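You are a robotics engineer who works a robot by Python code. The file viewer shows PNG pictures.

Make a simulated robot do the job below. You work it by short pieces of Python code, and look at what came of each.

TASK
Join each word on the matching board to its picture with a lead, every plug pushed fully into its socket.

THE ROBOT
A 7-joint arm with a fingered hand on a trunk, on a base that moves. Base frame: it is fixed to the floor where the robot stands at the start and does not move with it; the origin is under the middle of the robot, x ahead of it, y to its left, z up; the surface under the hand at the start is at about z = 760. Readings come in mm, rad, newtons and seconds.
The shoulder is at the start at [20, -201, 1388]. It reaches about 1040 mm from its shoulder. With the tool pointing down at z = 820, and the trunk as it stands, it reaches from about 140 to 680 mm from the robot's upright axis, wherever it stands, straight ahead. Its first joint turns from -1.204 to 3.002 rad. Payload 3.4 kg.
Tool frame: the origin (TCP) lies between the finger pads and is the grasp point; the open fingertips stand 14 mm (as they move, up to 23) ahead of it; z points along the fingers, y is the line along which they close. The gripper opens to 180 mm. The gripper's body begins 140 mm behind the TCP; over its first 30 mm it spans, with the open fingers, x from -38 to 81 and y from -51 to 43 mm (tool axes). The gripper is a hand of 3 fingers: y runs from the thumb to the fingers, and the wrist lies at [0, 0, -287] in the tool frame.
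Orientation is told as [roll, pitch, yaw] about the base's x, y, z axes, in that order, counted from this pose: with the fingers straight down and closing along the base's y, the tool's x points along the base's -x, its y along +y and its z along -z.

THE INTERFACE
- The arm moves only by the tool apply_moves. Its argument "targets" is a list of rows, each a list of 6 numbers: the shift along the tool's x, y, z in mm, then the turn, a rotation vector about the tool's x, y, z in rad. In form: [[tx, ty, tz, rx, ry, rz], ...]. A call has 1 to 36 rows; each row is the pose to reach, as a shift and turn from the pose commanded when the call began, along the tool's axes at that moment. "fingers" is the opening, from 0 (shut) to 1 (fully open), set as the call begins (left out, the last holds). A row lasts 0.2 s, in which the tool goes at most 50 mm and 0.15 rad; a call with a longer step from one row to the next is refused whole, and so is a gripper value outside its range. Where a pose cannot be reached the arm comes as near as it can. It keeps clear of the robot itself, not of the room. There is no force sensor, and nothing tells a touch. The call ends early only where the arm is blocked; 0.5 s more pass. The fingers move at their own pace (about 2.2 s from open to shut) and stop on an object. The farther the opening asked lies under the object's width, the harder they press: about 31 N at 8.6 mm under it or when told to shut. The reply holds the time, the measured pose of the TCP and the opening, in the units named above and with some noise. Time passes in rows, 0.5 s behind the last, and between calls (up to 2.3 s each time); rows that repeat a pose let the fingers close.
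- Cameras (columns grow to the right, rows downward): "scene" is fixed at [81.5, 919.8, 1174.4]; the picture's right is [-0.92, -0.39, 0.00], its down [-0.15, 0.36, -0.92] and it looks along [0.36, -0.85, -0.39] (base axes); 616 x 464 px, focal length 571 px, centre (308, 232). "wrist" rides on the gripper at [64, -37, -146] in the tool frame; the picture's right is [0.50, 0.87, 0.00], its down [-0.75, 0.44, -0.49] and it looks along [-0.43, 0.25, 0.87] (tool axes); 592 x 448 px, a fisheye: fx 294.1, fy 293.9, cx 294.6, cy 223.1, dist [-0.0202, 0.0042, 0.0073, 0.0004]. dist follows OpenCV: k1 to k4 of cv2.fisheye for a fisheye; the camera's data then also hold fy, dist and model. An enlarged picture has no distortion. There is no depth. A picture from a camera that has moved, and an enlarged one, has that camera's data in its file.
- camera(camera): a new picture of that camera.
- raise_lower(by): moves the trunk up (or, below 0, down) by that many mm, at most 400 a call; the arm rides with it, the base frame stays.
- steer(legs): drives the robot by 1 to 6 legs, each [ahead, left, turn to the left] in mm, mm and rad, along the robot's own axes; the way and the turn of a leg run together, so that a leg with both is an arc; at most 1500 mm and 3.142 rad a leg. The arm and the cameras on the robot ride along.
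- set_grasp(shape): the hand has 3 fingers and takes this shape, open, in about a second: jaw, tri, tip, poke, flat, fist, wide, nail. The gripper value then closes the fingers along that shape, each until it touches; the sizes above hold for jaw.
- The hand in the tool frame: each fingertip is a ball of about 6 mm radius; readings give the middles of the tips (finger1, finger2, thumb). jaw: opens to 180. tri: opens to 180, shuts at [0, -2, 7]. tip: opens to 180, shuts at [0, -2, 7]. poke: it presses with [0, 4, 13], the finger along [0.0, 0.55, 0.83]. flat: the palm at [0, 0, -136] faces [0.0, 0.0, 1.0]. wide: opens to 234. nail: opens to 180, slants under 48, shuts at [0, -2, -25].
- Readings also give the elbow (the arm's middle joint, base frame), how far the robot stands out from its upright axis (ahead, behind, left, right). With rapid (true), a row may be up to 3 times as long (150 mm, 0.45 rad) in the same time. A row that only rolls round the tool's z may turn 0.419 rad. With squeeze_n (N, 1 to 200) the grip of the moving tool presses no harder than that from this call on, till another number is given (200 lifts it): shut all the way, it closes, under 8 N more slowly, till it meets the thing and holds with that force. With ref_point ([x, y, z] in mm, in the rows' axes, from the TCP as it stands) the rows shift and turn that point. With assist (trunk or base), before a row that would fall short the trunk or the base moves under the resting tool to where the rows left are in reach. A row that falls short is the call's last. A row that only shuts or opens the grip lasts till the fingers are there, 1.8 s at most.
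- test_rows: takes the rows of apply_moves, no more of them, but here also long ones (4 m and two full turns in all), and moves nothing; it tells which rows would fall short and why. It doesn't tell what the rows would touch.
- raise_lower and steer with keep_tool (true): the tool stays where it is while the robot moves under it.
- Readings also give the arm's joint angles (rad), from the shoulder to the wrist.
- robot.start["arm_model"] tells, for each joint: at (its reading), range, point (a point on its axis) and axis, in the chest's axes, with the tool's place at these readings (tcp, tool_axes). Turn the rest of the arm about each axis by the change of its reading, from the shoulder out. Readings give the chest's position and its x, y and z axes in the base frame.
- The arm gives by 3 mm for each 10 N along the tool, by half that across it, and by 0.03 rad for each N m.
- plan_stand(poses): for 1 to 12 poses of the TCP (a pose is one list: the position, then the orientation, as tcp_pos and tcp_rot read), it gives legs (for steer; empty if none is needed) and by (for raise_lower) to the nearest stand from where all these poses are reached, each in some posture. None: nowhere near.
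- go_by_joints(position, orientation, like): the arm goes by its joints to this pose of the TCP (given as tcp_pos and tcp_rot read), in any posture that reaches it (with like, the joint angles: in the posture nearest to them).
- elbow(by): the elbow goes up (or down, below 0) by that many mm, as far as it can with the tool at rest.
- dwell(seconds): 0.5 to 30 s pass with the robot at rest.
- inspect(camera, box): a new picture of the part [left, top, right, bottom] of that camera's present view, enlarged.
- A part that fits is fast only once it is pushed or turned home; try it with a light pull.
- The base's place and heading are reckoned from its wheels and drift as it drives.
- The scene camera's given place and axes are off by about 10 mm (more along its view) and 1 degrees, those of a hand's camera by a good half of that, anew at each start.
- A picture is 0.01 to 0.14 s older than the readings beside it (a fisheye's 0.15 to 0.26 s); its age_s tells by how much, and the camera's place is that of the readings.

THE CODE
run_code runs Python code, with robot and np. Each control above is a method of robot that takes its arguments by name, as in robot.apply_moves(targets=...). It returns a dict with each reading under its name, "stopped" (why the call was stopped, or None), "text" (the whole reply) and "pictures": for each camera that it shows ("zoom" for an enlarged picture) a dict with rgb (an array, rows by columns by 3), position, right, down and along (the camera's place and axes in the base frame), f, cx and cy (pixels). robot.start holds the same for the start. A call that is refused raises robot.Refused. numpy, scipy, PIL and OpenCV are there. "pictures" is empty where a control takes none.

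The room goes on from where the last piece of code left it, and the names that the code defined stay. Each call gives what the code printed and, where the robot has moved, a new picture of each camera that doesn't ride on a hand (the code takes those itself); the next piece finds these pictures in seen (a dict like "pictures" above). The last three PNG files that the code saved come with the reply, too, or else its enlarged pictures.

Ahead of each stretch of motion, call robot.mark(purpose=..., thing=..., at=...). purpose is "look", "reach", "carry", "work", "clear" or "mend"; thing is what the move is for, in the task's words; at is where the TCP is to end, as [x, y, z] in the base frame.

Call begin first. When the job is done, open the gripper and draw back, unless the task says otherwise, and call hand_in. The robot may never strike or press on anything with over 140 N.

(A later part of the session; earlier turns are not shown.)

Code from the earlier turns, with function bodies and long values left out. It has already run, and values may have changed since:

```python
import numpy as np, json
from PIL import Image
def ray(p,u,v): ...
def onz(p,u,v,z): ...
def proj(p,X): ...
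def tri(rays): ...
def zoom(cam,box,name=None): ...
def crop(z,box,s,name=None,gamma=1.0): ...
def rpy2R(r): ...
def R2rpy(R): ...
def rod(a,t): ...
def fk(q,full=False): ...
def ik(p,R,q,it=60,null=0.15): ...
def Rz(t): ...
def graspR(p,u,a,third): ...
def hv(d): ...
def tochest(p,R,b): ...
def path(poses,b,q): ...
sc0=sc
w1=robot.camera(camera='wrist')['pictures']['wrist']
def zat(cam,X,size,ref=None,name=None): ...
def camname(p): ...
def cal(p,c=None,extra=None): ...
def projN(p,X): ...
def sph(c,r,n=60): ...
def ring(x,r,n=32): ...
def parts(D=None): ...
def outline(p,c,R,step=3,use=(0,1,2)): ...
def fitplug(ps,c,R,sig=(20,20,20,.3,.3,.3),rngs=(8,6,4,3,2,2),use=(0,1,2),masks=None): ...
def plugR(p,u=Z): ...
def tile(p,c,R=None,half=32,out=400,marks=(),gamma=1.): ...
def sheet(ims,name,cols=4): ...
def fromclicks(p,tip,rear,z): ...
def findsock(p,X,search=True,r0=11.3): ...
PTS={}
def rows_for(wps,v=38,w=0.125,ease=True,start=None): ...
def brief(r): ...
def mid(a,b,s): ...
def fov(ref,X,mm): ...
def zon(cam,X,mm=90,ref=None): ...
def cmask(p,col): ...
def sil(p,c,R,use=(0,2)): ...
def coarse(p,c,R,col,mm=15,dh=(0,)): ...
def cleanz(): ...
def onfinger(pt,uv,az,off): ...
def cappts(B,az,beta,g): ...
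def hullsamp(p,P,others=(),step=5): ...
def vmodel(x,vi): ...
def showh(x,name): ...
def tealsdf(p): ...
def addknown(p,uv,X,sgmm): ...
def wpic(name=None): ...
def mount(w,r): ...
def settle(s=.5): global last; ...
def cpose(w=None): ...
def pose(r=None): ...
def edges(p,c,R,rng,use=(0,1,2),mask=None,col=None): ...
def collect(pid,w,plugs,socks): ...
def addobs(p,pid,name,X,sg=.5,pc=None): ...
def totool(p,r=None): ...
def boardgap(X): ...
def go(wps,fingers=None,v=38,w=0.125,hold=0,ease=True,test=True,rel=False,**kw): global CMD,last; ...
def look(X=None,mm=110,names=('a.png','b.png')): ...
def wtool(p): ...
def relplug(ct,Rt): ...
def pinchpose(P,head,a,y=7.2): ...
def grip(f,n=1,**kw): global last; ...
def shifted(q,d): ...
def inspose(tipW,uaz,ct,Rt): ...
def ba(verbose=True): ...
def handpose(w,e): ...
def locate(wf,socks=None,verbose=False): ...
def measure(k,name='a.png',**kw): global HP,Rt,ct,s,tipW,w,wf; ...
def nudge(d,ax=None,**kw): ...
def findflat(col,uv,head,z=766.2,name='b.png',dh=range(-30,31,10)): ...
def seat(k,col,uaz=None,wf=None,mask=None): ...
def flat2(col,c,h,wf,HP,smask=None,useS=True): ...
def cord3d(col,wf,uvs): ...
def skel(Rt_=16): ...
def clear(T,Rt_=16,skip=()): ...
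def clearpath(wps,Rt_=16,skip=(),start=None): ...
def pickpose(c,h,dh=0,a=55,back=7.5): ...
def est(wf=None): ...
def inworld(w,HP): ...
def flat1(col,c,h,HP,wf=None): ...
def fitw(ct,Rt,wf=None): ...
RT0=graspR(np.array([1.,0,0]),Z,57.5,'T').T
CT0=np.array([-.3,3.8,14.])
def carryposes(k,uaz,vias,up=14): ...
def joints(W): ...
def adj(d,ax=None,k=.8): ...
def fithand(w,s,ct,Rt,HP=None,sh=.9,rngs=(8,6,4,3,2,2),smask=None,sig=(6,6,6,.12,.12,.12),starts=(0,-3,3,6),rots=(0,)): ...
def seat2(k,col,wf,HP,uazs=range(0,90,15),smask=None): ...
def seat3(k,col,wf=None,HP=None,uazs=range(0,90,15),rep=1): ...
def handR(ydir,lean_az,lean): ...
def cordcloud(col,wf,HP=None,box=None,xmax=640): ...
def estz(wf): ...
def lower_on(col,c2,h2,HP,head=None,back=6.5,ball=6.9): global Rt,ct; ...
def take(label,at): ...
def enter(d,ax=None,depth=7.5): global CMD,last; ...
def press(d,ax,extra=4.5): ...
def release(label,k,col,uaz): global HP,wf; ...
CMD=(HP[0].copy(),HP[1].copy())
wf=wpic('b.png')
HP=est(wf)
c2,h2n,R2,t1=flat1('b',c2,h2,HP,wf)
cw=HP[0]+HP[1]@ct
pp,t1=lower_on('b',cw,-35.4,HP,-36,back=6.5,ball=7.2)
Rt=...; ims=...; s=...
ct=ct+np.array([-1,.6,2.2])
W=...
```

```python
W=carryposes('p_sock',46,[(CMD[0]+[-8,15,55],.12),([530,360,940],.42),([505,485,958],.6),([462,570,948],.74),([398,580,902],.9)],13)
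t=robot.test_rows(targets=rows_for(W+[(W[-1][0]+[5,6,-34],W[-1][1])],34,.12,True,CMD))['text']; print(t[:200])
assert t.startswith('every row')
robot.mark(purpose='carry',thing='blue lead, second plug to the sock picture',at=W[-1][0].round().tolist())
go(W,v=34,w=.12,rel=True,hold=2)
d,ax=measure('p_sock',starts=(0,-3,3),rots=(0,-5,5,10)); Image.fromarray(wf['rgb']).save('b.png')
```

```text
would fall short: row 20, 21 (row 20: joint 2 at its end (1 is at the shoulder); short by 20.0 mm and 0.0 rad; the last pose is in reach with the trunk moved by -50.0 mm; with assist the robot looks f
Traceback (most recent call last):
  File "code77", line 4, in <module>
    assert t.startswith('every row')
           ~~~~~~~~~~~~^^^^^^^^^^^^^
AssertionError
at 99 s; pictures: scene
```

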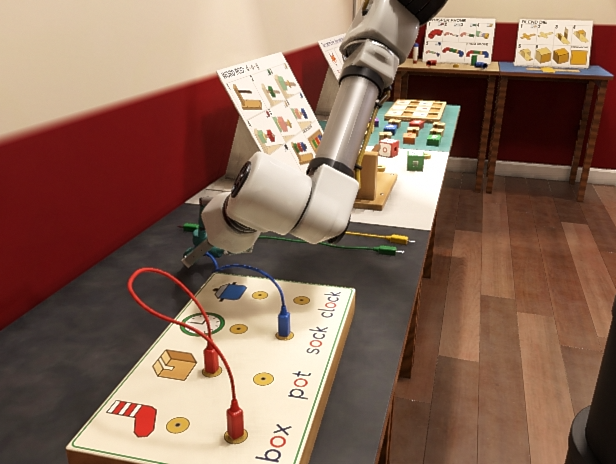

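```python
for dz in (-60,-90):
    BASE=(-44.8,404,0.082,1387+dz)
    W=carryposes('p_sock',54,[(CMD[0]+[-8,15,55],.12),([530,360,940],.42),([505,485,958],.6),([462,570,948],.74),([398,580,902],.9)],13)
    print(dz); joints(W[3:]+[(W[-1][0]+[4,4,-34],W[-1][1])])
    print(' later'); joints([mid(CMD,pickpose(PTS['yN'],180),.5),pickpose(PTS['yN'],180),inspose(PTS['w_clock']+[0,0,20],185,ct,Rt),inspose(PTS['w_pot']+[0,0,20],185,ct,Rt)])
```

```text
-60
   [ 1.48 -0.13 -1.75  1.34  1.53 -1.72 -2.15] 0.0
   [ 1.35 -0.23 -1.73  1.2   1.59 -1.8  -2.41] 0.0
   [ 1.21 -0.29 -1.73  1.01  1.53 -1.86 -2.66] 0.0
   [ 1.13 -0.35 -1.72  0.85  1.44 -1.84 -2.75] 0.0
 later
   [ 0.4  -0.01 -0.32  1.05 -0.66 -2.01 -1.02] 0.009
   [ 0.83  0.1   1.13  0.48 -1.23 -1.99 -0.51] 0.0
   [-0.35  0.21 -0.51  2.43 -0.23 -1.51  0.46] 0.0
   [-0.16  0.07 -0.99  2.2  -0.51 -1.65  0.79] 0.0
-90
   [ 1.53 -0.12 -1.73  1.36  1.59 -1.73 -2.15] 0.0
   [ 1.4  -0.22 -1.72  1.24  1.64 -1.82 -2.39] 0.0
   [ 1.27 -0.27 -1.72  1.09  1.6  -1.88 -2.62] 0.0
   [ 1.2  -0.32 -1.72  0.96  1.51 -1.86 -2.7 ] 0.0
 later
   [ 1.09  0.52 -1.81  1.46  1.08 -2.01 -0.08] 0.018
   [ 0.99  0.84 -1.56  1.07  1.73 -1.94  0.32] 0.0
   [ 0.3   0.92 -1.26  2.51  0.   -1.54  1.36] 0.039
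   [-0.12  0.04 -1.    2.25 -0.51 -1.74  0.76] 0.0
at 99 s; pictures: none, as the robot has not moved
```

```python
W=carryposes('p_sock',54,[(CMD[0]+[-8,15,55],.12),([530,360,940],.42),([505,485,955],.6),([468,562,955],.73),([432,582,955],.8)],13)
hov=W[-1]
robot.mark(purpose='carry',thing='blue lead, second plug to the sock picture',at=hov[0].round().tolist())
go(W[:-1],v=34,w=.12,rel=True)
last=robot.raise_lower(by=-70); brief(last); print(last['chest position'])
CMD=(CMD[0]+[0,0,-70],CMD[1]); BASE=(-44.8,404,0.082,1317); print(est()[0]-CMD[0])
m=(np.array([392,574,866.]),mid(CMD,hov,.7)[1])
t=robot.test_rows(targets=rows_for([m,hov,(hov[0]+[3,4,-33],hov[1])],30,.1,True,CMD))['text']; print(t[:200])
wf=wpic('b.png')
if t.startswith('every row') and np.linalg.norm(est()[0]-CMD[0])<6:
    go([m,hov],v=22,w=.1,rel=True,hold=2)
    d,ax=measure('p_sock',starts=(0,-3,3),rots=(0,-5,5,10)); Image.fromarray(wf['rgb']).save('b.png')
```

```text
t 102.5 pos [434.6, 582.5, 953.4] rot [0.296, 0.228, 2.268] w 11.2 tips [[10.2, 4.3, 7.0], [-10.2, 5.1, 5.0], [-0.5, -4.0, 4.9]] q [1.386, -0.215, -1.792, 1.201, 1.534, -1.703, -2.278] stopped None
   cam pose [433.72 581.9  953.86] err [ 1.72 -0.1  -1.14] [-0.42  0.17 -0.12] rows 17
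t 104.1 pos [434.5, 584.1, 884.9] rot [0.296, 0.227, 2.267] w 10.8 tips [[10.1, 5.4, 5.6], [-10.2, 5.1, 5.0], [-0.3, -5.2, 4.6]] q [1.178, -0.211, -1.506, 1.189, 1.203, -1.925, -2.323] stopped None
[-37.3, 401.1, 1318.6]
[1.92 2.6  0.23]
every row is in reach
fingertips at the last pose, as now bent (base frame): [[387.0, 562.0, 815.0], [371.0, 573.0, 814.0], [384.0, 575.0, 810.0]]
t 105.9 pos [379.5, 569.2, 850.4] rot [0.566, 0.032, 2.548] w 10.5 tips [[10.1, 5.4, 5.6], [-9.6, 6.0, 5.9], [-0.3, -5.2, 4.6]] q [1.243, -0.305, -1.735, 0.998, 1.552, -1.871, -2.66] stopped None
   cam pose [379.6  571.38 850.67] err [ 1.28  3.33 -0.76] [-0.5  -0.01 -0.39] rows 8
located by ['p_pot', 'w_sock', 'p_clock', 'p_box', 'p_sock'] corr [-0.15 -0.92 -1.06] max res 0.4
fit {'pinch_in_plug': [0.3, 2.3, -4.6], 'p_tool': [-0.078, -0.364, 0.928], 'a': 68.6} tip [ 0.   -8.1  32.69] n [40, 41] scores [42, 38, 42, 49, 36, 36, 57, 58, 43, 41, 42, 42] shift [-0.01 -0.02  0.01]
tip-socket [ 3.17  0.99 19.1 ] axis deg [-8.36 -7.51] HP-CMD [ 2.73  3.39 -0.76]
at 106 s; pictures: scene, a.png, b.png
```

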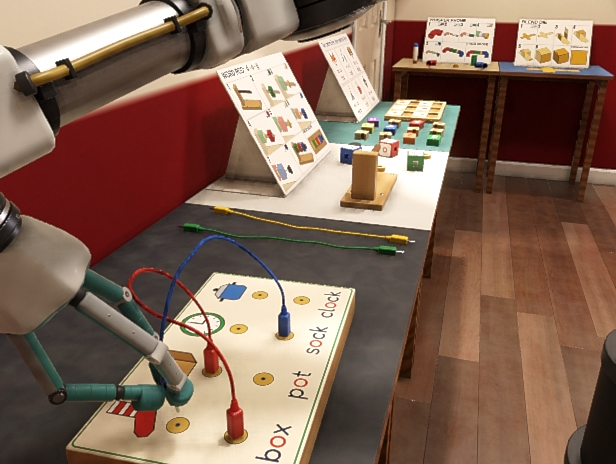

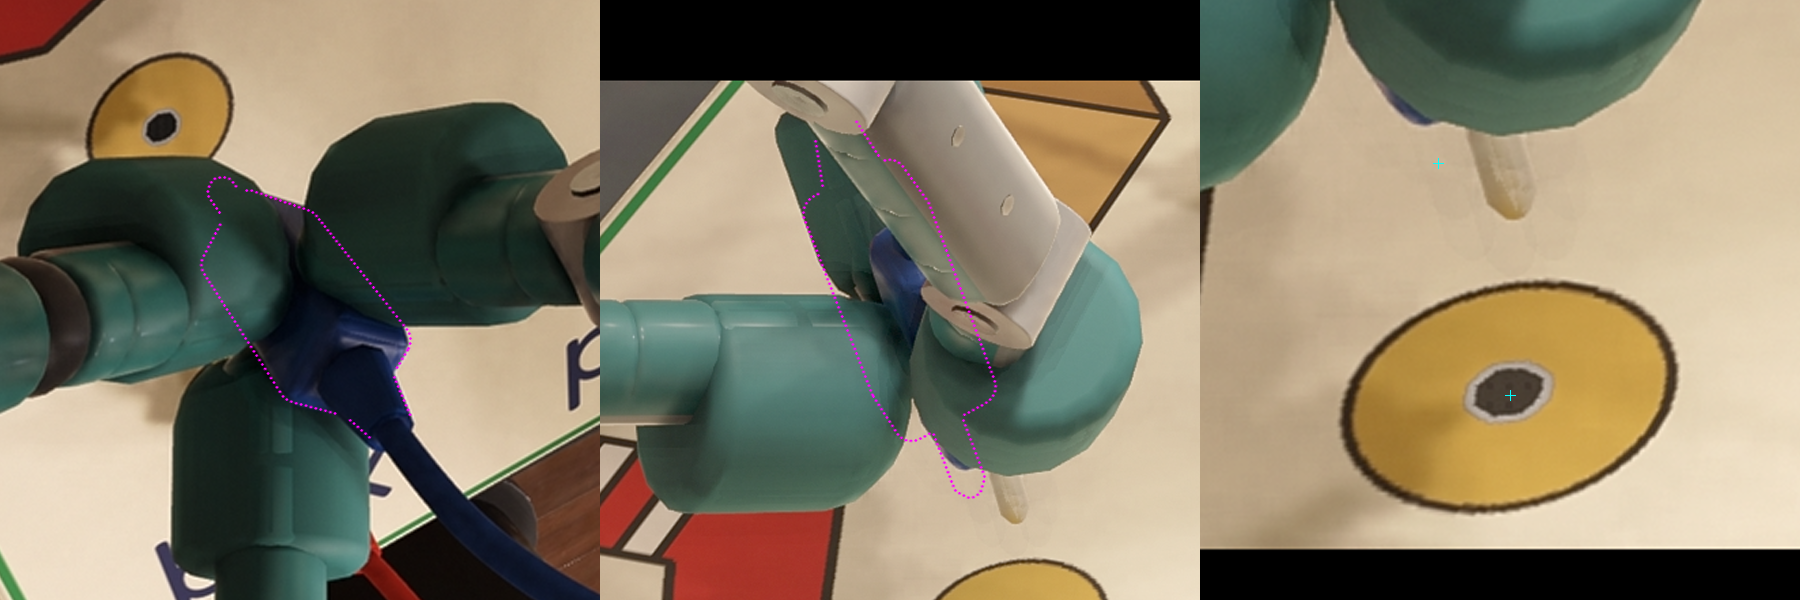

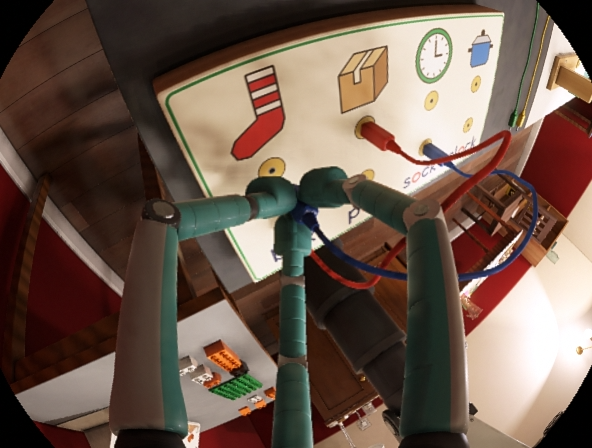

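```python
d,ax=measure('p_sock',starts=(5,7,9),rots=(0,-4,4),sig=(10,10,10,.12,.12,.12))
```

```text
located by ['p_pot', 'w_sock', 'p_clock', 'p_box', 'p_sock'] corr [-0.16 -0.91 -1.05] max res 0.4
fit {'pinch_in_plug': [-5.9, -0.5, 0.2], 'p_tool': [-0.008, -0.396, 0.918], 'a': 66.7} tip [-0.8  -6.78 39.77] n [45, 62] scores [63, 41, 48, 66, 66, 47, 66, 66, 66] shift [ 0.04  0.14 -0.02]
tip-socket [-0.11 -2.71 13.8 ] axis deg [-4.   -8.22] HP-CMD [ 2.73  3.39 -0.77]
at 106 s; pictures: a.png
```

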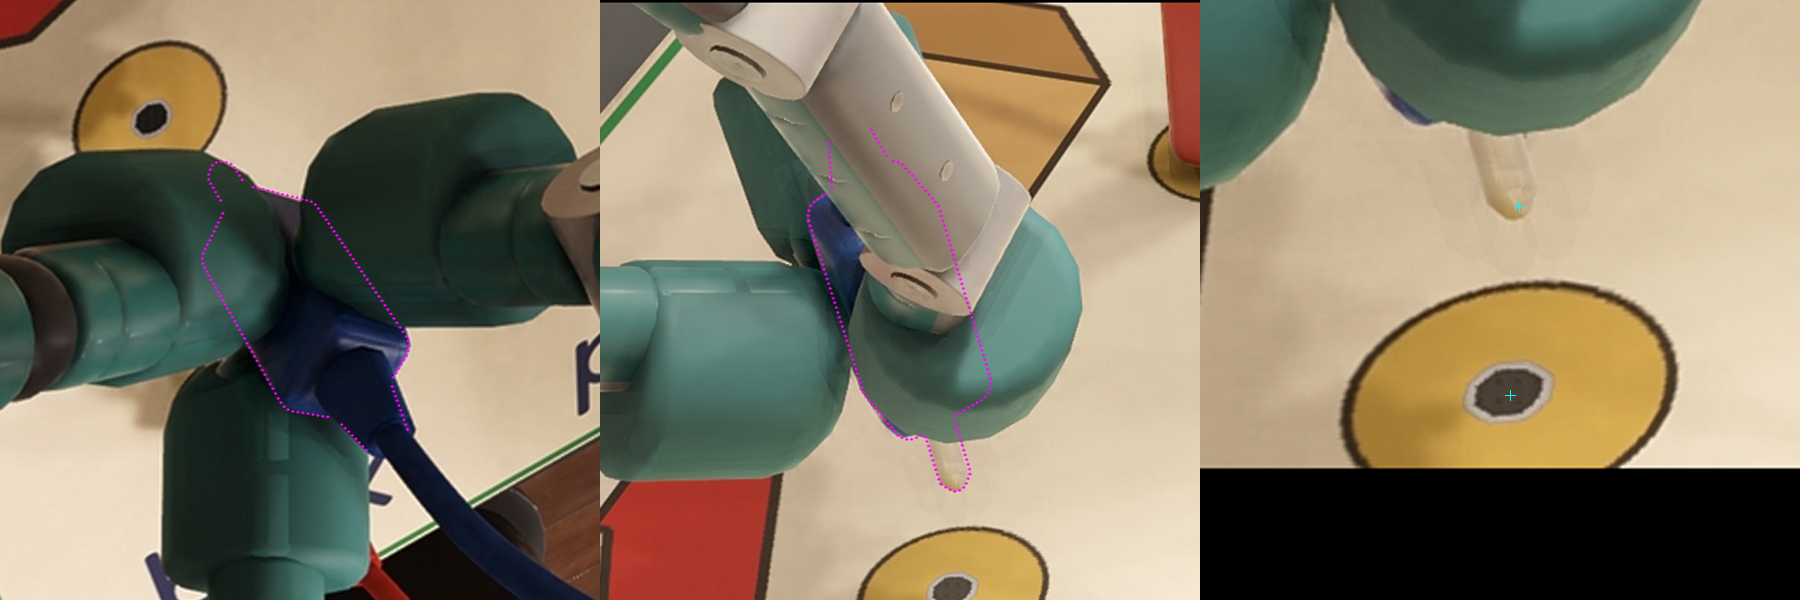

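```python
robot.mark(purpose='work',thing='blue lead, second plug into the sock picture socket',at=(CMD[0]+[-3,-2,-28]).round().tolist())
go([adj([-d[0]+.3,-d[1],3.5-d[2]],ax,1.0)],v=5,w=.055,rel=True,ease=False,test=False,hold=2)
d,ax=measure('p_sock',starts=(0,2,-2),rots=(0,-3,3))
```

```text
t 107.1 pos [379.7, 566.9, 843.7] rot [0.41, 0.006, 2.55] w 11.4 tips [[10.3, 2.8, 6.0], [-9.5, 3.9, 5.6], [-0.1, -4.0, 3.6]] q [1.267, -0.145, -1.728, 1.292, 1.518, -1.73, -2.552] stopped None
   cam pose [380.05 568.1  842.81] err [ 4.    2.85 -0.27] [-0.61  0.24 -0.16] rows 5
located by ['w_clock', 'p_pot', 'w_sock', 'p_clock', 'p_box', 'p_sock'] corr [ 0.3  -0.19  0.17] max res 0.4
fit {'pinch_in_plug': [-6.0, -0.3, -0.7], 'p_tool': [-0.018, -0.407, 0.913], 'a': 66.0} tip [-1.01 -8.09 39.29] n [47, 85] scores [91, 90, 56, 55, 65, 57, 91, 91, 67] shift [ 0.03  0.11 -0.03]
tip-socket [2.11 0.28 3.74] axis deg [-0.31  0.75] HP-CMD [ 4.04  2.52 -0.43]
at 107 s; pictures: scene, a.png
```

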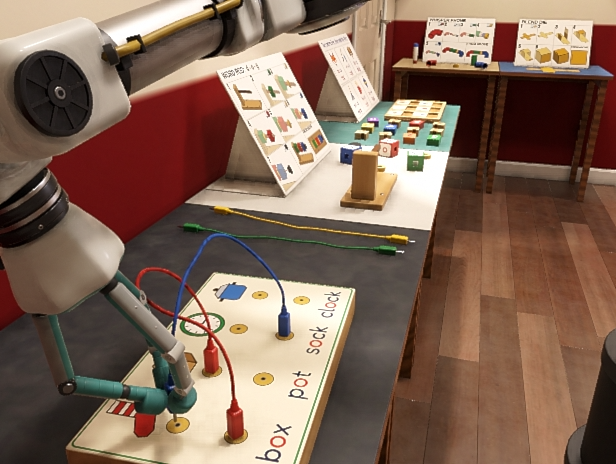

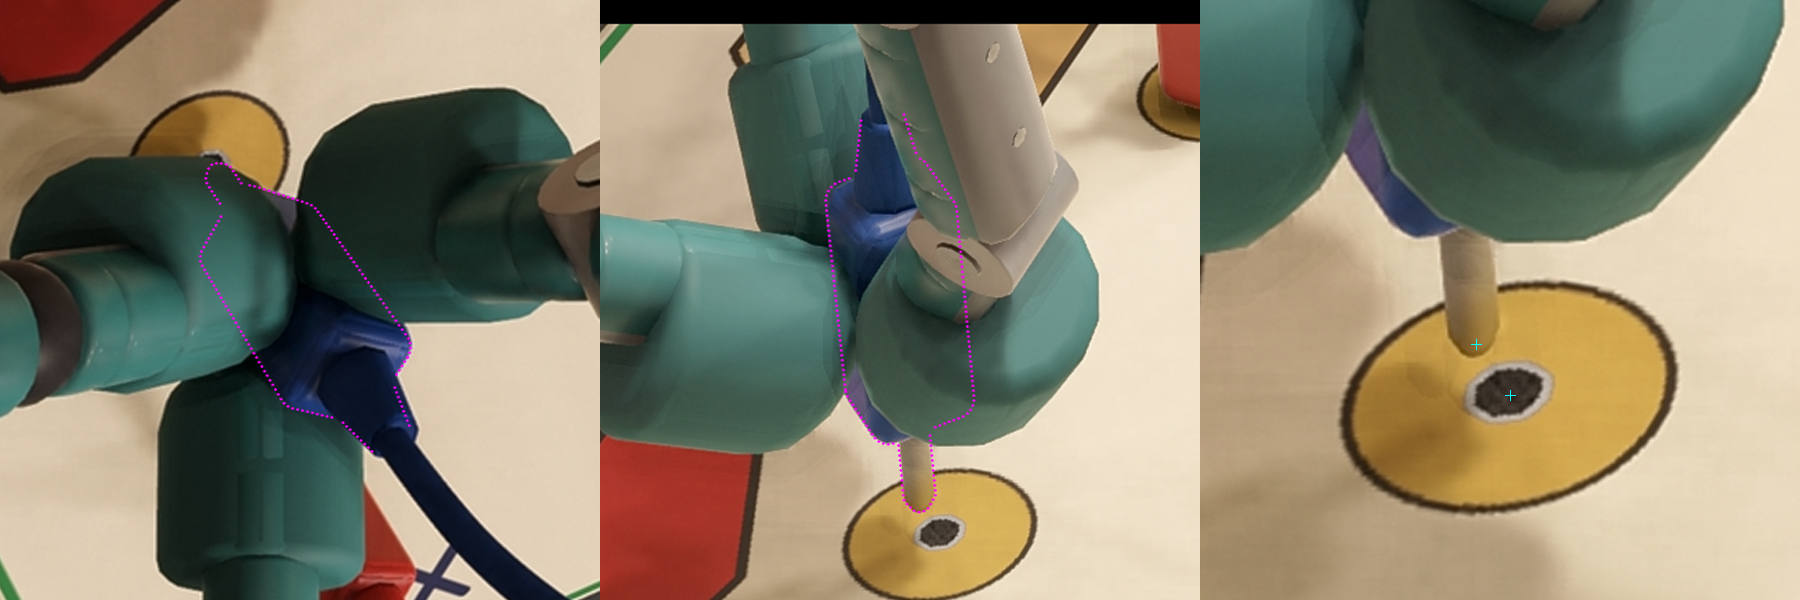

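```python
enter(d*[1.05,1.05,1],depth=7)
d,ax=measure('p_sock',starts=(0,-2),rots=(0,-3,3))
```

```text
t 108.6 pos [375.6, 567.7, 833.2] rot [0.403, 0.01, 2.546] w 11.2 tips [[10.3, 2.8, 6.0], [-9.5, 3.9, 5.6], [-0.1, -4.0, 3.6]] q [1.251, -0.145, -1.74, 1.293, 1.501, -1.716, -2.545] stopped None
located by ['p_pot', 'w_sock', 'p_clock', 'p_box'] corr [-0.48  0.41 -0.66] max res 0.5
fit {'pinch_in_plug': [-5.4, -0.1, -0.7], 'p_tool': [0.013, -0.428, 0.904], 'a': 64.6} tip [ 0.34 -8.58 38.35] n [50, 47] scores [67, 69, 53, 54, 67, 54] shift [ 0.01 -0.03 -0.01]
tip-socket [ 0.14  0.93 -5.03] axis deg [2.33 1.03] HP-CMD [2.46 3.43 0.91]
at 109 s; pictures: scene, a.png
```

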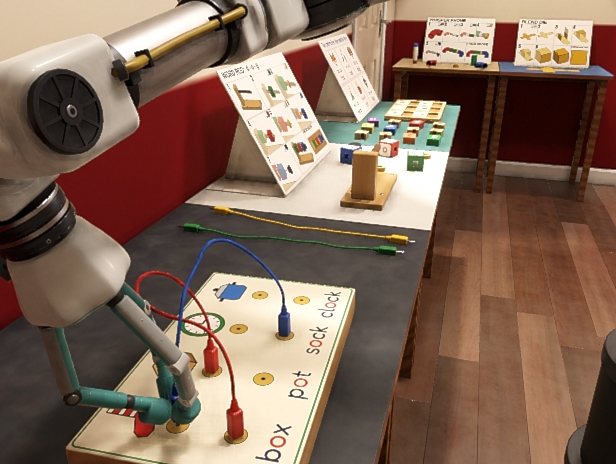

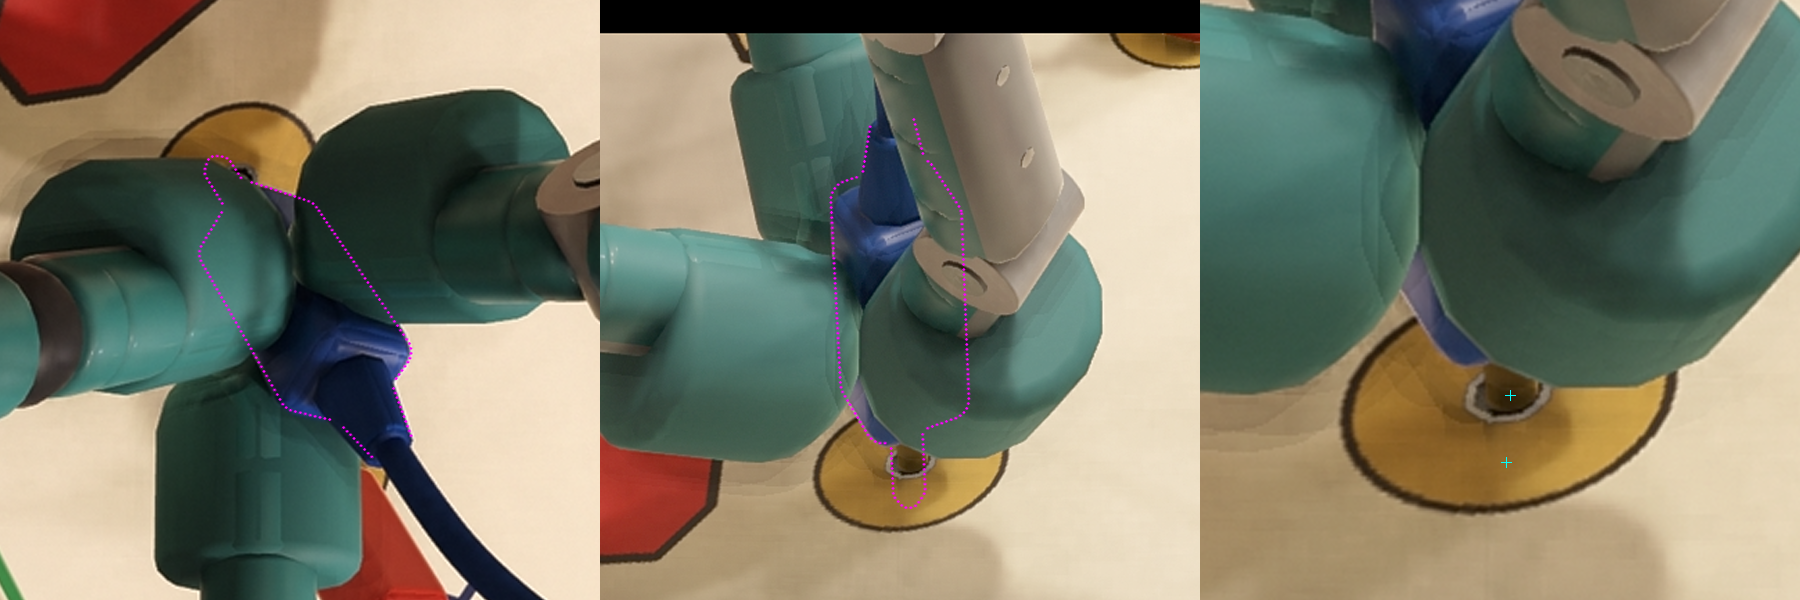

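```python
press(d,ax,5)
t0=seat('p_sock','b',54); sheet([t0],'a.png'); print(est()[0]-CMD[0])
```

```text
t 109.8 pos [378.3, 569.0, 820.6] rot [0.403, 0.01, 2.546] w 10.9 tips [[10.3, 2.8, 6.0], [-9.5, 3.9, 5.6], [0.0, -1.6, 3.5]] q [1.234, -0.157, -1.749, 1.255, 1.487, -1.702, -2.567] stopped None
   cam pose [378.39 568.85 822.01] err [3.58 3.47 3.65] [-0.48 -0.15 -0.26] rows 6
p_sock gap under body -0.92 xy [0.19 0.16] tilt [1.3  1.11] {'n': [44], 'rms': np.float64(0.31160194634590177)}
[3.54 3.54 2.94]
at 110 s; pictures: scene, a.png
```

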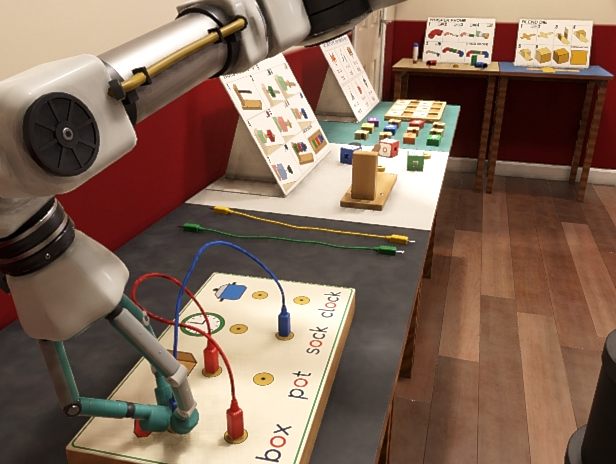

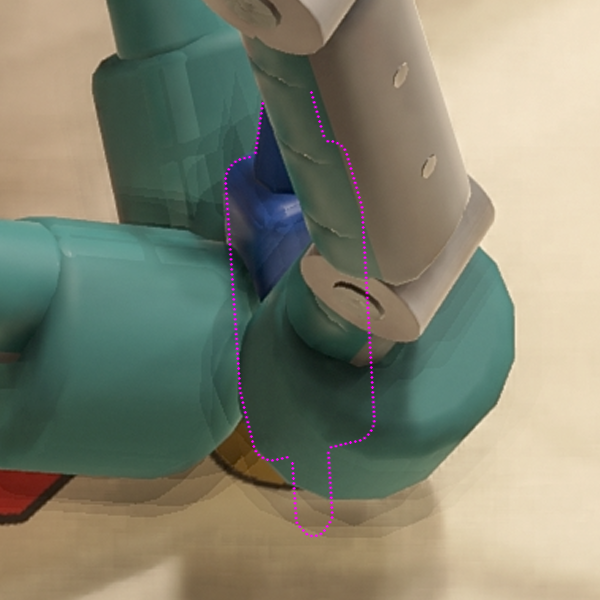

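```python
nudge([0,0,-2.2],hold=1)
ims=release('blue lead, second plug','p_sock','b',54); sheet(ims,'a.png'); Image.fromarray(wf['rgb']).save('b.png')
```

```text
t 110.4 pos [379.5, 568.9, 818.7] rot [0.402, 0.01, 2.547] w 11.0 tips [[10.3, 2.8, 6.0], [-9.5, 3.9, 5.6], [0.1, -0.3, 2.7]] q [1.232, -0.161, -1.751, 1.25, 1.485, -1.7, -2.571] stopped None
   cam pose [378.71 569.38 820.39] err [3.9  3.99 4.22] [-0.36 -0.23 -0.2 ] rows 2
t 111.6 pos [377.6, 570.6, 827.5] rot [0.403, 0.008, 2.546] w 29.5 tips [[19.0, 10.9, 7.5], [-19.6, 9.4, 7.5], [0.0, -20.3, 7.0]] q [1.243, -0.155, -1.738, 1.269, 1.492, -1.712, -2.559] stopped None
   cam pose [378.14 569.84 828.18] err [ 2.16  2.84 -1.98] [-0.31 -0.1  -0.34] rows 5
located by ['w_clock', 'p_pot', 'w_sock', 'p_clock', 'p_box', 'p_sock'] corr [-1.02 -0.45  0.11] max res 0.9
[ 2.5   3.5  -2.67]
  ring [-0.02  0.06] 42 0.04 10.67
  ring [0.05 0.05] 52 0.04 10.7
p_sock gap 0.09 xy [0.18 0.07] tilt [0.7  0.51] score 146
at 112 s; pictures: scene, a.png, b.png
```

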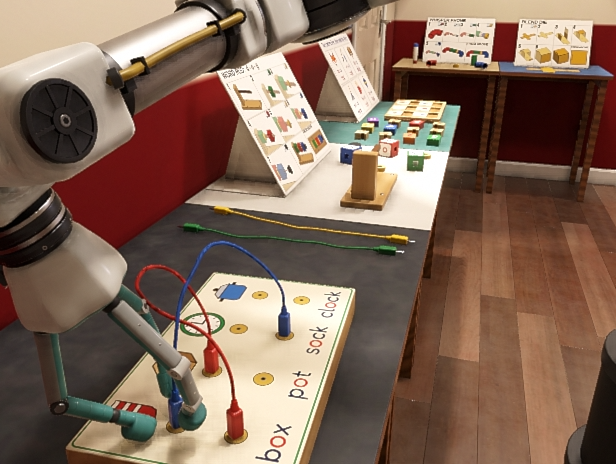

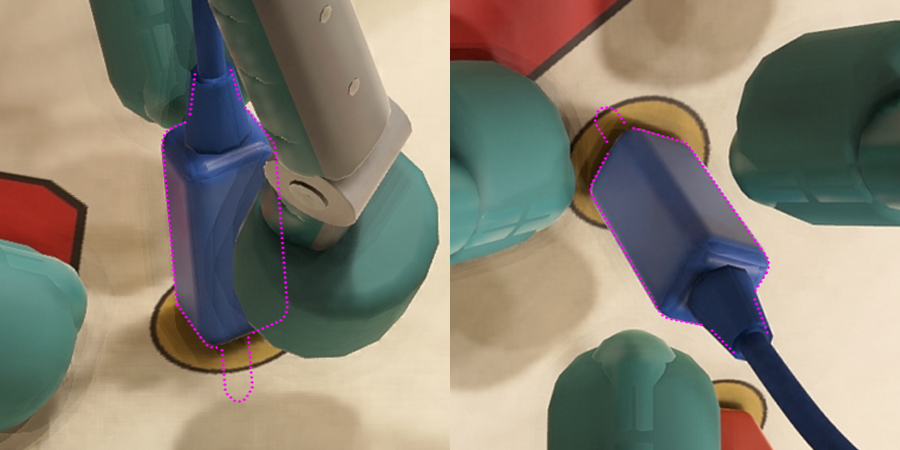

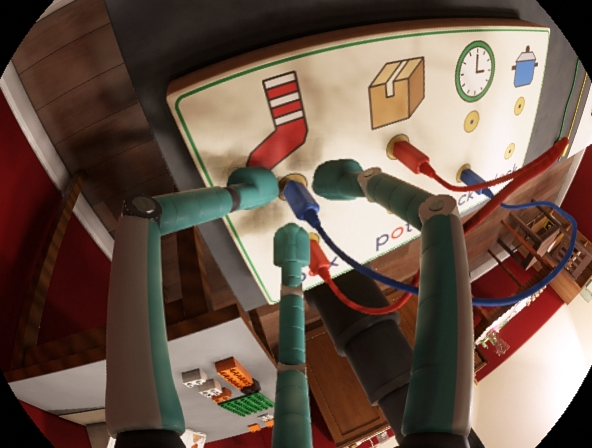

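```python
CMD=(HP[0].copy(),HP[1].copy())
b1=(CMD[0]+[22,22,45],CMD[1]); b2=(CMD[0]+[62,30,85],handR(212,40,14))
robot.mark(purpose='clear',thing='blue lead',at=(b2[0]+[0,0,70]).round().tolist())
go([b1,b2],fingers=0.115,v=30,rel=True)
last=robot.raise_lower(by=70); brief(last); CMD=(CMD[0]+[0,0,70],CMD[1]); BASE=(-44.8,404,0.082,1387); print(est()[0]-CMD[0],last['chest position'])
wf=wpic('a.png'); zoom('scene',[60,200,400,456],'b.png');
```

```text
t 113.9 pos [441.4, 598.2, 913.3] rot [0.247, 0.033, 2.135] w 21.6 tips [[13.9, 6.8, 6.6], [-13.8, 8.0, 7.8], [-0.1, -17.4, 7.3]] q [1.361, -0.099, -1.59, 1.279, 1.531, -1.691, -2.229] stopped None
   cam pose [440.41 597.21 913.93] err [-0.07 -3.3   1.44] [-0.17  0.11  0.09] rows 7
t 115.5 pos [440.8, 598.4, 982.4] rot [0.245, 0.033, 2.134] w 21.6 tips [[13.9, 6.8, 6.6], [-13.8, 8.0, 7.8], [-0.1, -17.4, 7.3]] q [1.176, -0.124, -1.358, 1.26, 1.278, -1.873, -2.269] stopped None
[-0.03 -2.05  0.21] [-39.3, 400.3, 1387.8]
at 115 s; pictures: scene, a.png, b.png
```

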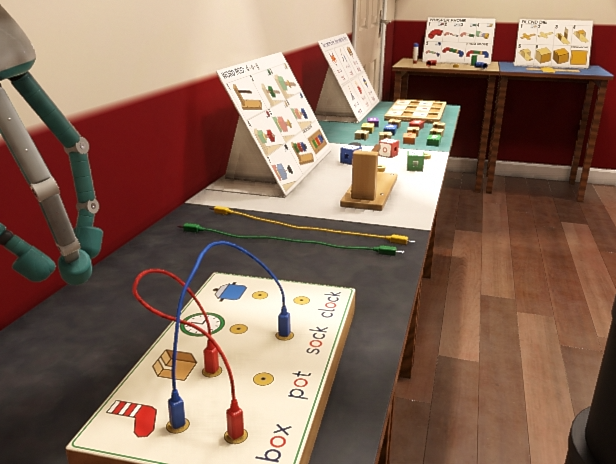

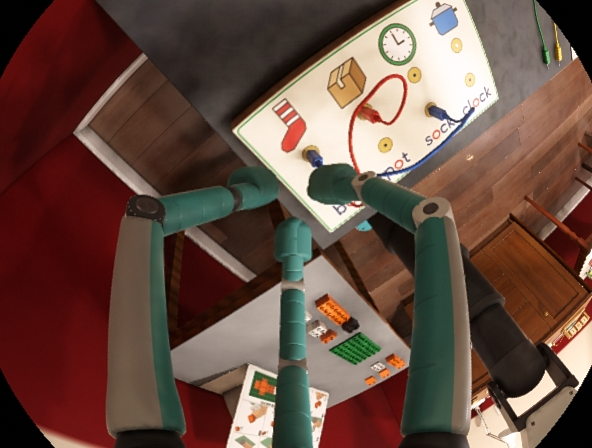

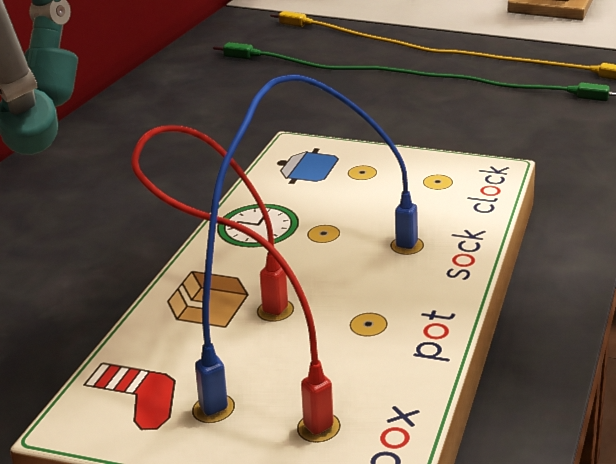

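```python
ims=[]
for k,col in (('p_box','r'),('w_box','r'),('w_sock','b'),('p_sock','b')): ims+=seat3(k,col)
sheet(ims,'c.png')
cord3d('b',wf,[(455,121),(470,110),(462,128),(445,148),(425,162),(400,172),(385,173)])
cs=cal(sc0); print('card foot',onz(cs,285,197,760),'back',onz(cs,224,178,760),'stand',onz(cs,340,205,765),onz(cs,382,210,765))
print('card top',tri([ray(cs,218,69),ray(cal(w1),46,317)]))
cG,hG=PTS['gN'].copy(),188.1
tg=pickpose(cG,hG,0,back=7); pre=(tg[0]+[4,0,24],tg[1])
m0=(np.array([530,470,1010.]),handR(150,10,8)); m1=(np.array([480,230,985.]),handR(70,0,20)); m2=(tg[0]+[40,30,90],mid(m1,tg,.8)[1])
print(clearpath([m0,m1,m2,pre]),clear(tg)); joints([m0,m1,m2,pre,tg])
robot.mark(purpose='reach',thing='green lead, first plug',at=tg[0].round().tolist())
go([m0,m1,m2,pre],rel=True,hold=1,v=42,w=.14)
wf=wpic('b.png')
HP=est(wf); c2,h2,R2,t1=flat1('g',cG,hG,HP,wf); print(c2-cG)
s=zon('scene',cG+[10,0,10],110); sheet([t1,tile(cal(s),cG,plugR(hv(hG)),45,600,gamma=.7)],'a.png')
```

```text
ring [ 0.   -0.03] 66 0.04 10.66
p_box gap 0.4 xy [-0.04 -0.01] tilt [-0.24 -0.4 ] score 86
  ring [-0.01 -0.02] 66 0.03 10.73
w_box gap 0.61 xy [0.02 0.05] tilt [ 0.37 -0.63] score 109
  ring [-0.   -0.01] 65 0.03 10.72
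w_sock gap 0.31 xy [0.12 0.05] tilt [-0.2  -1.08] score 98
  ring [-0.    0.02] 67 0.03 10.68
p_sock gap 0.15 xy [0.01 0.01] tilt [0.67 0.3 ] score 107
(455, 121) [[404.0, 442.0, 933.0]]
(470, 110) [[402.0, 416.0, 925.0], [400.0, 414.0, 923.0], [370.0, 375.0, 879.0], [369.0, 374.0, 877.0], [368.0, 373.0, 875.0]]
(462, 128) [[396.0, 437.0, 935.0], [352.0, 391.0, 877.0]]
(445, 148) [[391.0, 465.0, 942.0]]
(425, 162) [[387.0, 487.0, 940.0], [355.0, 466.0, 900.0], [317.0, 440.0, 853.0], [315.0, 440.0, 851.0]]
(400, 172) [[384.0, 509.0, 930.0]]
(385, 173) [[384.0, 519.0, 922.0]]
card foot [ 611.43 -169.16  760.  ] back [ 805.64 -231.24  760.  ] stand [ 478.16 -159.82  765.  ] [ 388.81 -168.47  765.  ]
card top (array([ 746.86, -138.01, 1028.19]), [np.float64(2.172146381589754), np.float64(2.172146381589617)])
{'table': 24.0} {'table': 0.0}
   [ 1.41  0.27 -1.57  1.47  1.55 -1.57 -1.33] 0.0
   [ 1.33  0.76 -1.54  1.67  1.68 -1.64 -0.23] 0.0
   [ 1.09  0.75 -1.63  1.27  1.69 -1.86  0.25] 0.0
   [ 0.9   0.63 -1.53  0.93  1.59 -1.9   0.26] 0.0
   [ 0.85  0.56 -1.46  0.81  1.51 -1.89  0.2 ] 0.0
TEST: would fall short: row 25, 26, 27, 28, 29, 30 (row 25: joint 7 at its end (1 is at the shoulder); short by 15.0 mm and 2.845 rad; another posture of the arm reaches the last pose; with assist the robot looks for a place from which the rows are in reach)
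fingertips at the last pose, as now bent (base frame): [[330.0, 36.0, 792.0], [334.0, 8.0, 792.0], [318.0, 20.0, 813.0]]
Traceback (most recent call last):
  File "code86", line 13, in <module>
    go([m0,m1,m2,pre],rel=True,hold=1,v=42,w=.14)
    ~~^^^^^^^^^^^^^^^^^^^^^^^^^^^^^^^^^^^^^^^^^^^
  File "code25", line 8, in go
    if not t['text'].startswith('every row is in reach'): print('TEST:',t['text']); raise RuntimeError('rows fall short')
                                                                                    ^^^^^^^^^^^^^^^^^^^^^^^^^^^^^^^^^^^^^
RuntimeError: rows fall short
at 115 s; pictures: scene, c.png
```

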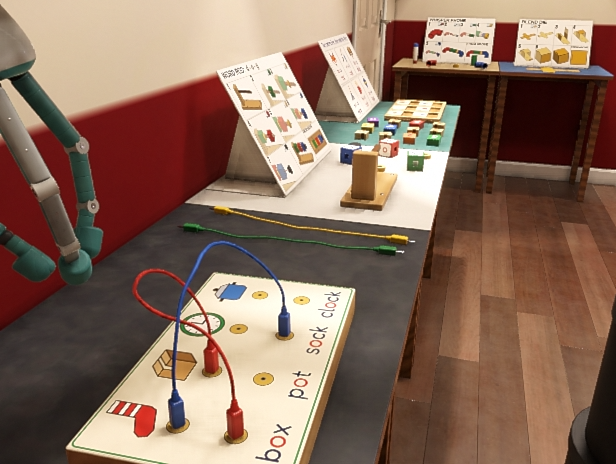

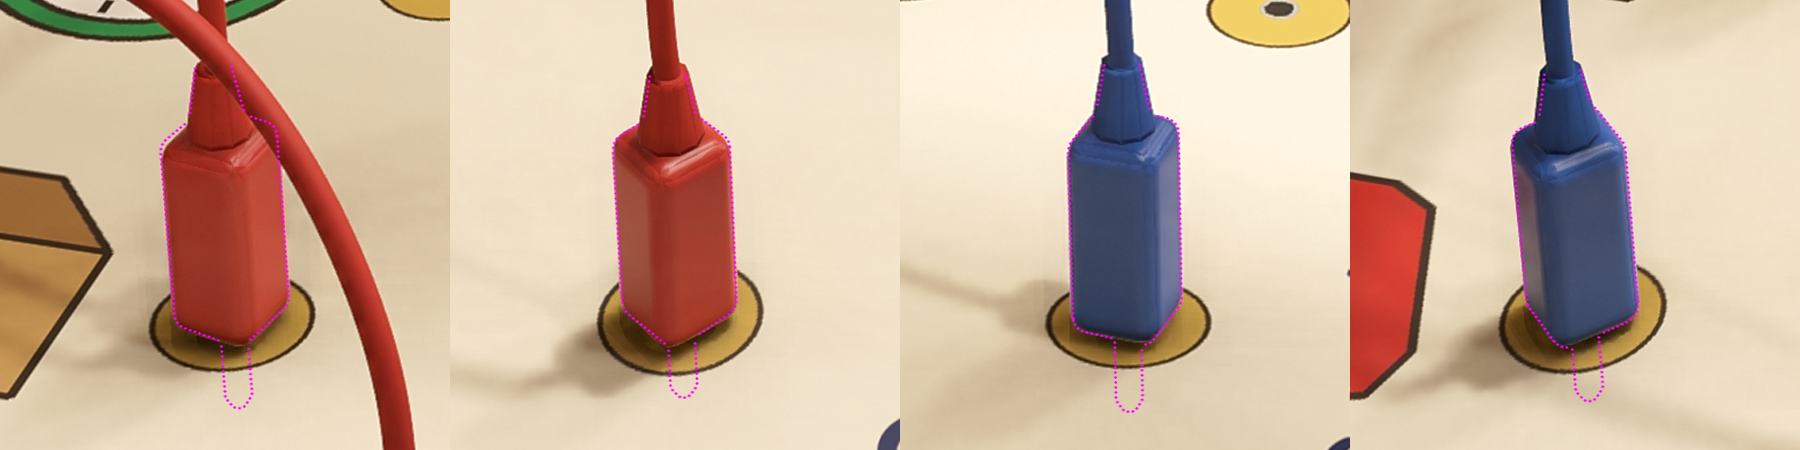

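```python
_rows_for=rows_for
def rows_for(wps,v=38,w=0.125,ease=True,start=None):
    rows=_rows_for(wps,v,w,ease,start); prev=np.zeros(3)
    for r in rows:
        a=np.array(r[3:]); n=np.linalg.norm(a)
        if n>1e-6:
            b=a*(1-2*np.pi/n)
            if np.linalg.norm(b-prev)<np.linalg.norm(a-prev): a=b
        r[3:]=list(map(float,a)); prev=a
    return rows
robot.mark(purpose='reach',thing='green lead, first plug',at=tg[0].round().tolist())
try: go([m0,m1,m2,pre],rel=True,hold=1,v=40,w=.13)
except Exception as e:
    print('split',e); go([m0,m1],rel=True,v=40,w=.13); go([m2,pre],rel=True,hold=1)
wf=wpic('b.png')
HP=est(wf); c2,h2,R2,t1=flat1('g',cG,hG,HP,wf); print(c2-cG)
s=zon('scene',cG+[10,0,10],110); sheet([t1,tile(cal(s),cG,plugR(hv(hG)),45,600,gamma=.7)],'a.png')
```

```text
t 122.9 pos [332.9, 23.7, 805.1] rot [-0.961, 0.001, -1.428] w 21.6 tips [[13.9, 6.8, 6.6], [-13.8, 8.0, 7.8], [-0.1, -17.4, 7.3]] q [0.998, 0.648, -1.702, 0.976, 1.716, -1.843, 0.29] stopped None
   cam pose [333.21  22.18 804.68] err [-1.09 -1.99  3.49] [-0.06  0.09 -0.  ] rows 32
flat [321.91  22.41 766.1 ] -171.8 {'n': [103], 'rms': np.float64(0.41522369445138685)} pinch in plug [-9.24  0.92 28.71]
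[ 0.36 -0.51 -0.17]
at 123 s; pictures: scene, b.png, a.png
```

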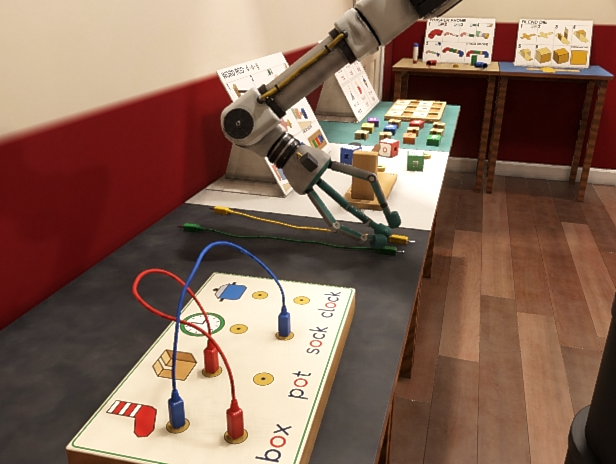

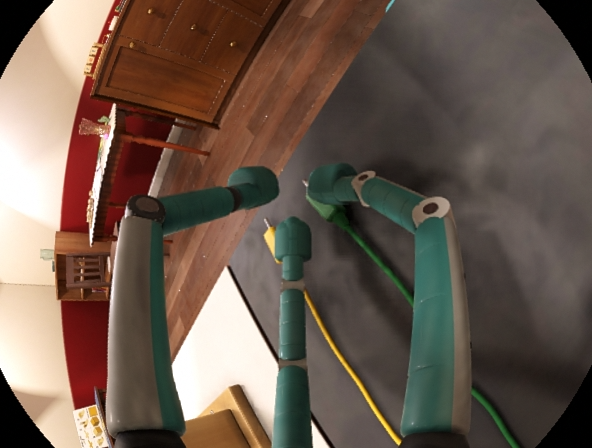

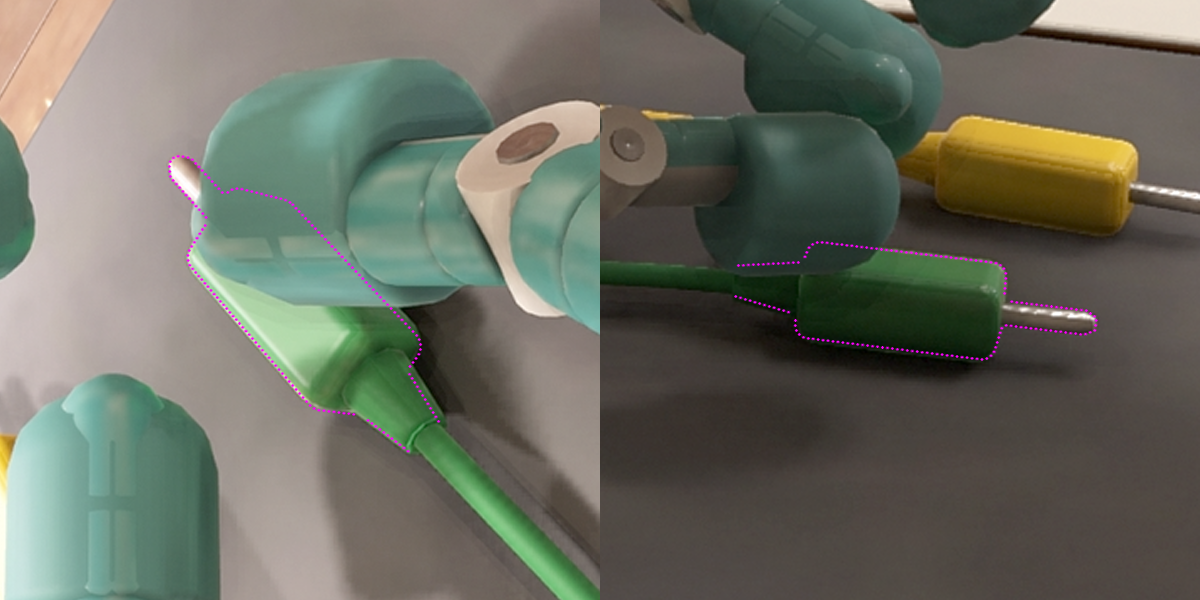

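```python
pp,t1=lower_on('g',c2,h2,HP,188.1,back=6.8); ims=[t1]
if abs(pp[1])<2.2 and -10<pp[0]<-2 and pp[2]<2.6:
    take('green lead, first plug to the pot picture',PTS['p_pot']+[-10,0,48])
    w=zon('wrist',pose()[0],110); s=zon('scene',pose()[0]+[-5,0,-10],100)
    CT0=np.array([-.3,2.3,14.5]); ct,Rt,im2,_=fithand(w,s,CT0,RT0,est(),sh=.7,starts=(0,-3,3),rots=(0,-4,4)); ims+=im2
sheet(ims,'a.png',3)
```

```text
t 124.4 pos [330.3, 23.7, 777.9] rot [-0.963, -0.001, -1.429] w 21.6 tips [[15.7, 7.5, 7.3], [-14.0, 7.7, 6.7], [-0.1, -17.4, 7.3]] q [0.953, 0.565, -1.698, 0.819, 1.689, -1.82, 0.213] stopped None
   cam pose [332.19  23.19 777.86] err [ 0.48 -1.68  4.48] [-0.04  0.23  0.05] rows 6
flat [321.48  23.25 766.1 ] -172.1 {'n': [133], 'rms': np.float64(0.4816681629733901)} pinch in plug [-7.82  1.14  1.73]
t 125.9 pos [332.5, 23.2, 776.8] rot [-0.961, -0.001, -1.429] w 12.6 tips [[10.1, 4.3, 6.3], [-8.4, 3.0, 6.0], [0.0, -5.4, 3.8]] q [0.951, 0.565, -1.698, 0.819, 1.689, -1.819, 0.211] stopped None
t 127.1 pos [331.0, 23.2, 795.7] rot [-0.961, -0.001, -1.429] w 12.6 tips [[10.1, 4.3, 6.3], [-8.4, 3.0, 6.0], [0.0, -5.4, 3.8]] q [0.976, 0.628, -1.688, 0.935, 1.698, -1.838, 0.269] stopped None
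   cam pose [332.66  23.26 795.15] err [ 0.94 -1.61  1.77] [0.01 0.27 0.01] rows 3
fit {'pinch_in_plug': [-8.7, 0.8, -1.0], 'p_tool': [-0.003, -0.503, 0.864], 'a': 59.8} tip [  0.74 -13.07  39.67] n [69, 85] scores [99, 100, 99, 99, 94, 98, 99, 99, 99] shift [ 0.27  0.8  -0.19]
at 127 s; pictures: scene, a.png
```

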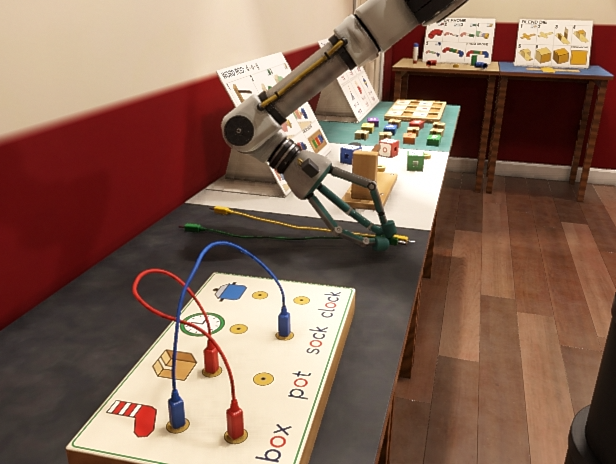

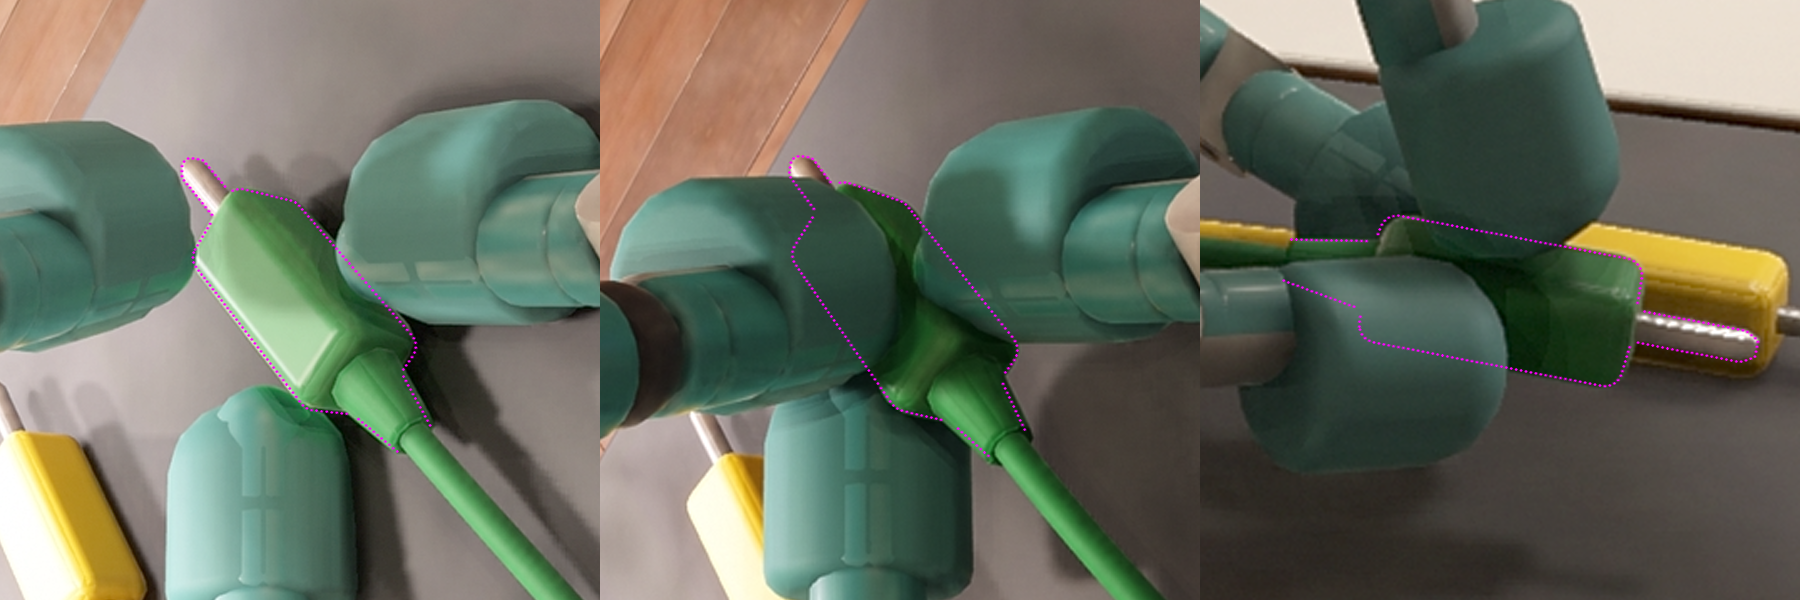

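```python
CMD=est()
W=carryposes('p_pot',184,[(CMD[0]+[25,15,45],.15),([410,180,868],.65),([415,275,865],.97)],10)
print(clearpath(W,11),clear((W[-1][0]+[0,0,-26],W[-1][1]),11))
robot.mark(purpose='carry',thing='green lead, first plug to the pot picture',at=W[-1][0].round().tolist())
go(W,v=32,w=.12,rel=True,hold=2)
d,ax=measure('p_pot',starts=(0,-3,3),rots=(0,-5,5))
```

```text
{'table': 25.9, 'board': 32.7} {'board': 6.7, 'table': 46.3, 'w_sock': 59.7}
t 131.3 pos [409.2, 303.5, 850.1] rot [0.528, 0.005, -1.465] w 10.5 tips [[11.0, 4.5, 6.8], [-8.9, 4.4, 5.5], [-0.4, -5.5, 4.7]] q [0.766, 0.869, -1.758, 2.201, 0.093, -1.3, 1.648] stopped None
   cam pose [408.   303.58 850.91] err [-3.36 -1.13  0.36] [ 0.21 -0.07 -0.04] rows 17
located by ['w_clock', 'p_pot', 'w_sock', 'p_clock'] corr [ 0.72  0.17 -0.73] max res 0.3
fit {'pinch_in_plug': [-9.1, 0.4, 0.5], 'p_tool': [0.007, -0.495, 0.869], 'a': 60.3} tip [  0.67 -11.65  40.95] n [67, 86] scores [97, 55, 97, 57, 55, 97, 97, 97, 97] shift [-0.01 -0.02 -0.01]
tip-socket [-1.38 -0.26 10.87] axis deg [0.54 0.85] HP-CMD [-3.3  -0.54  1.25]
at 131 s; pictures: scene, a.png
```

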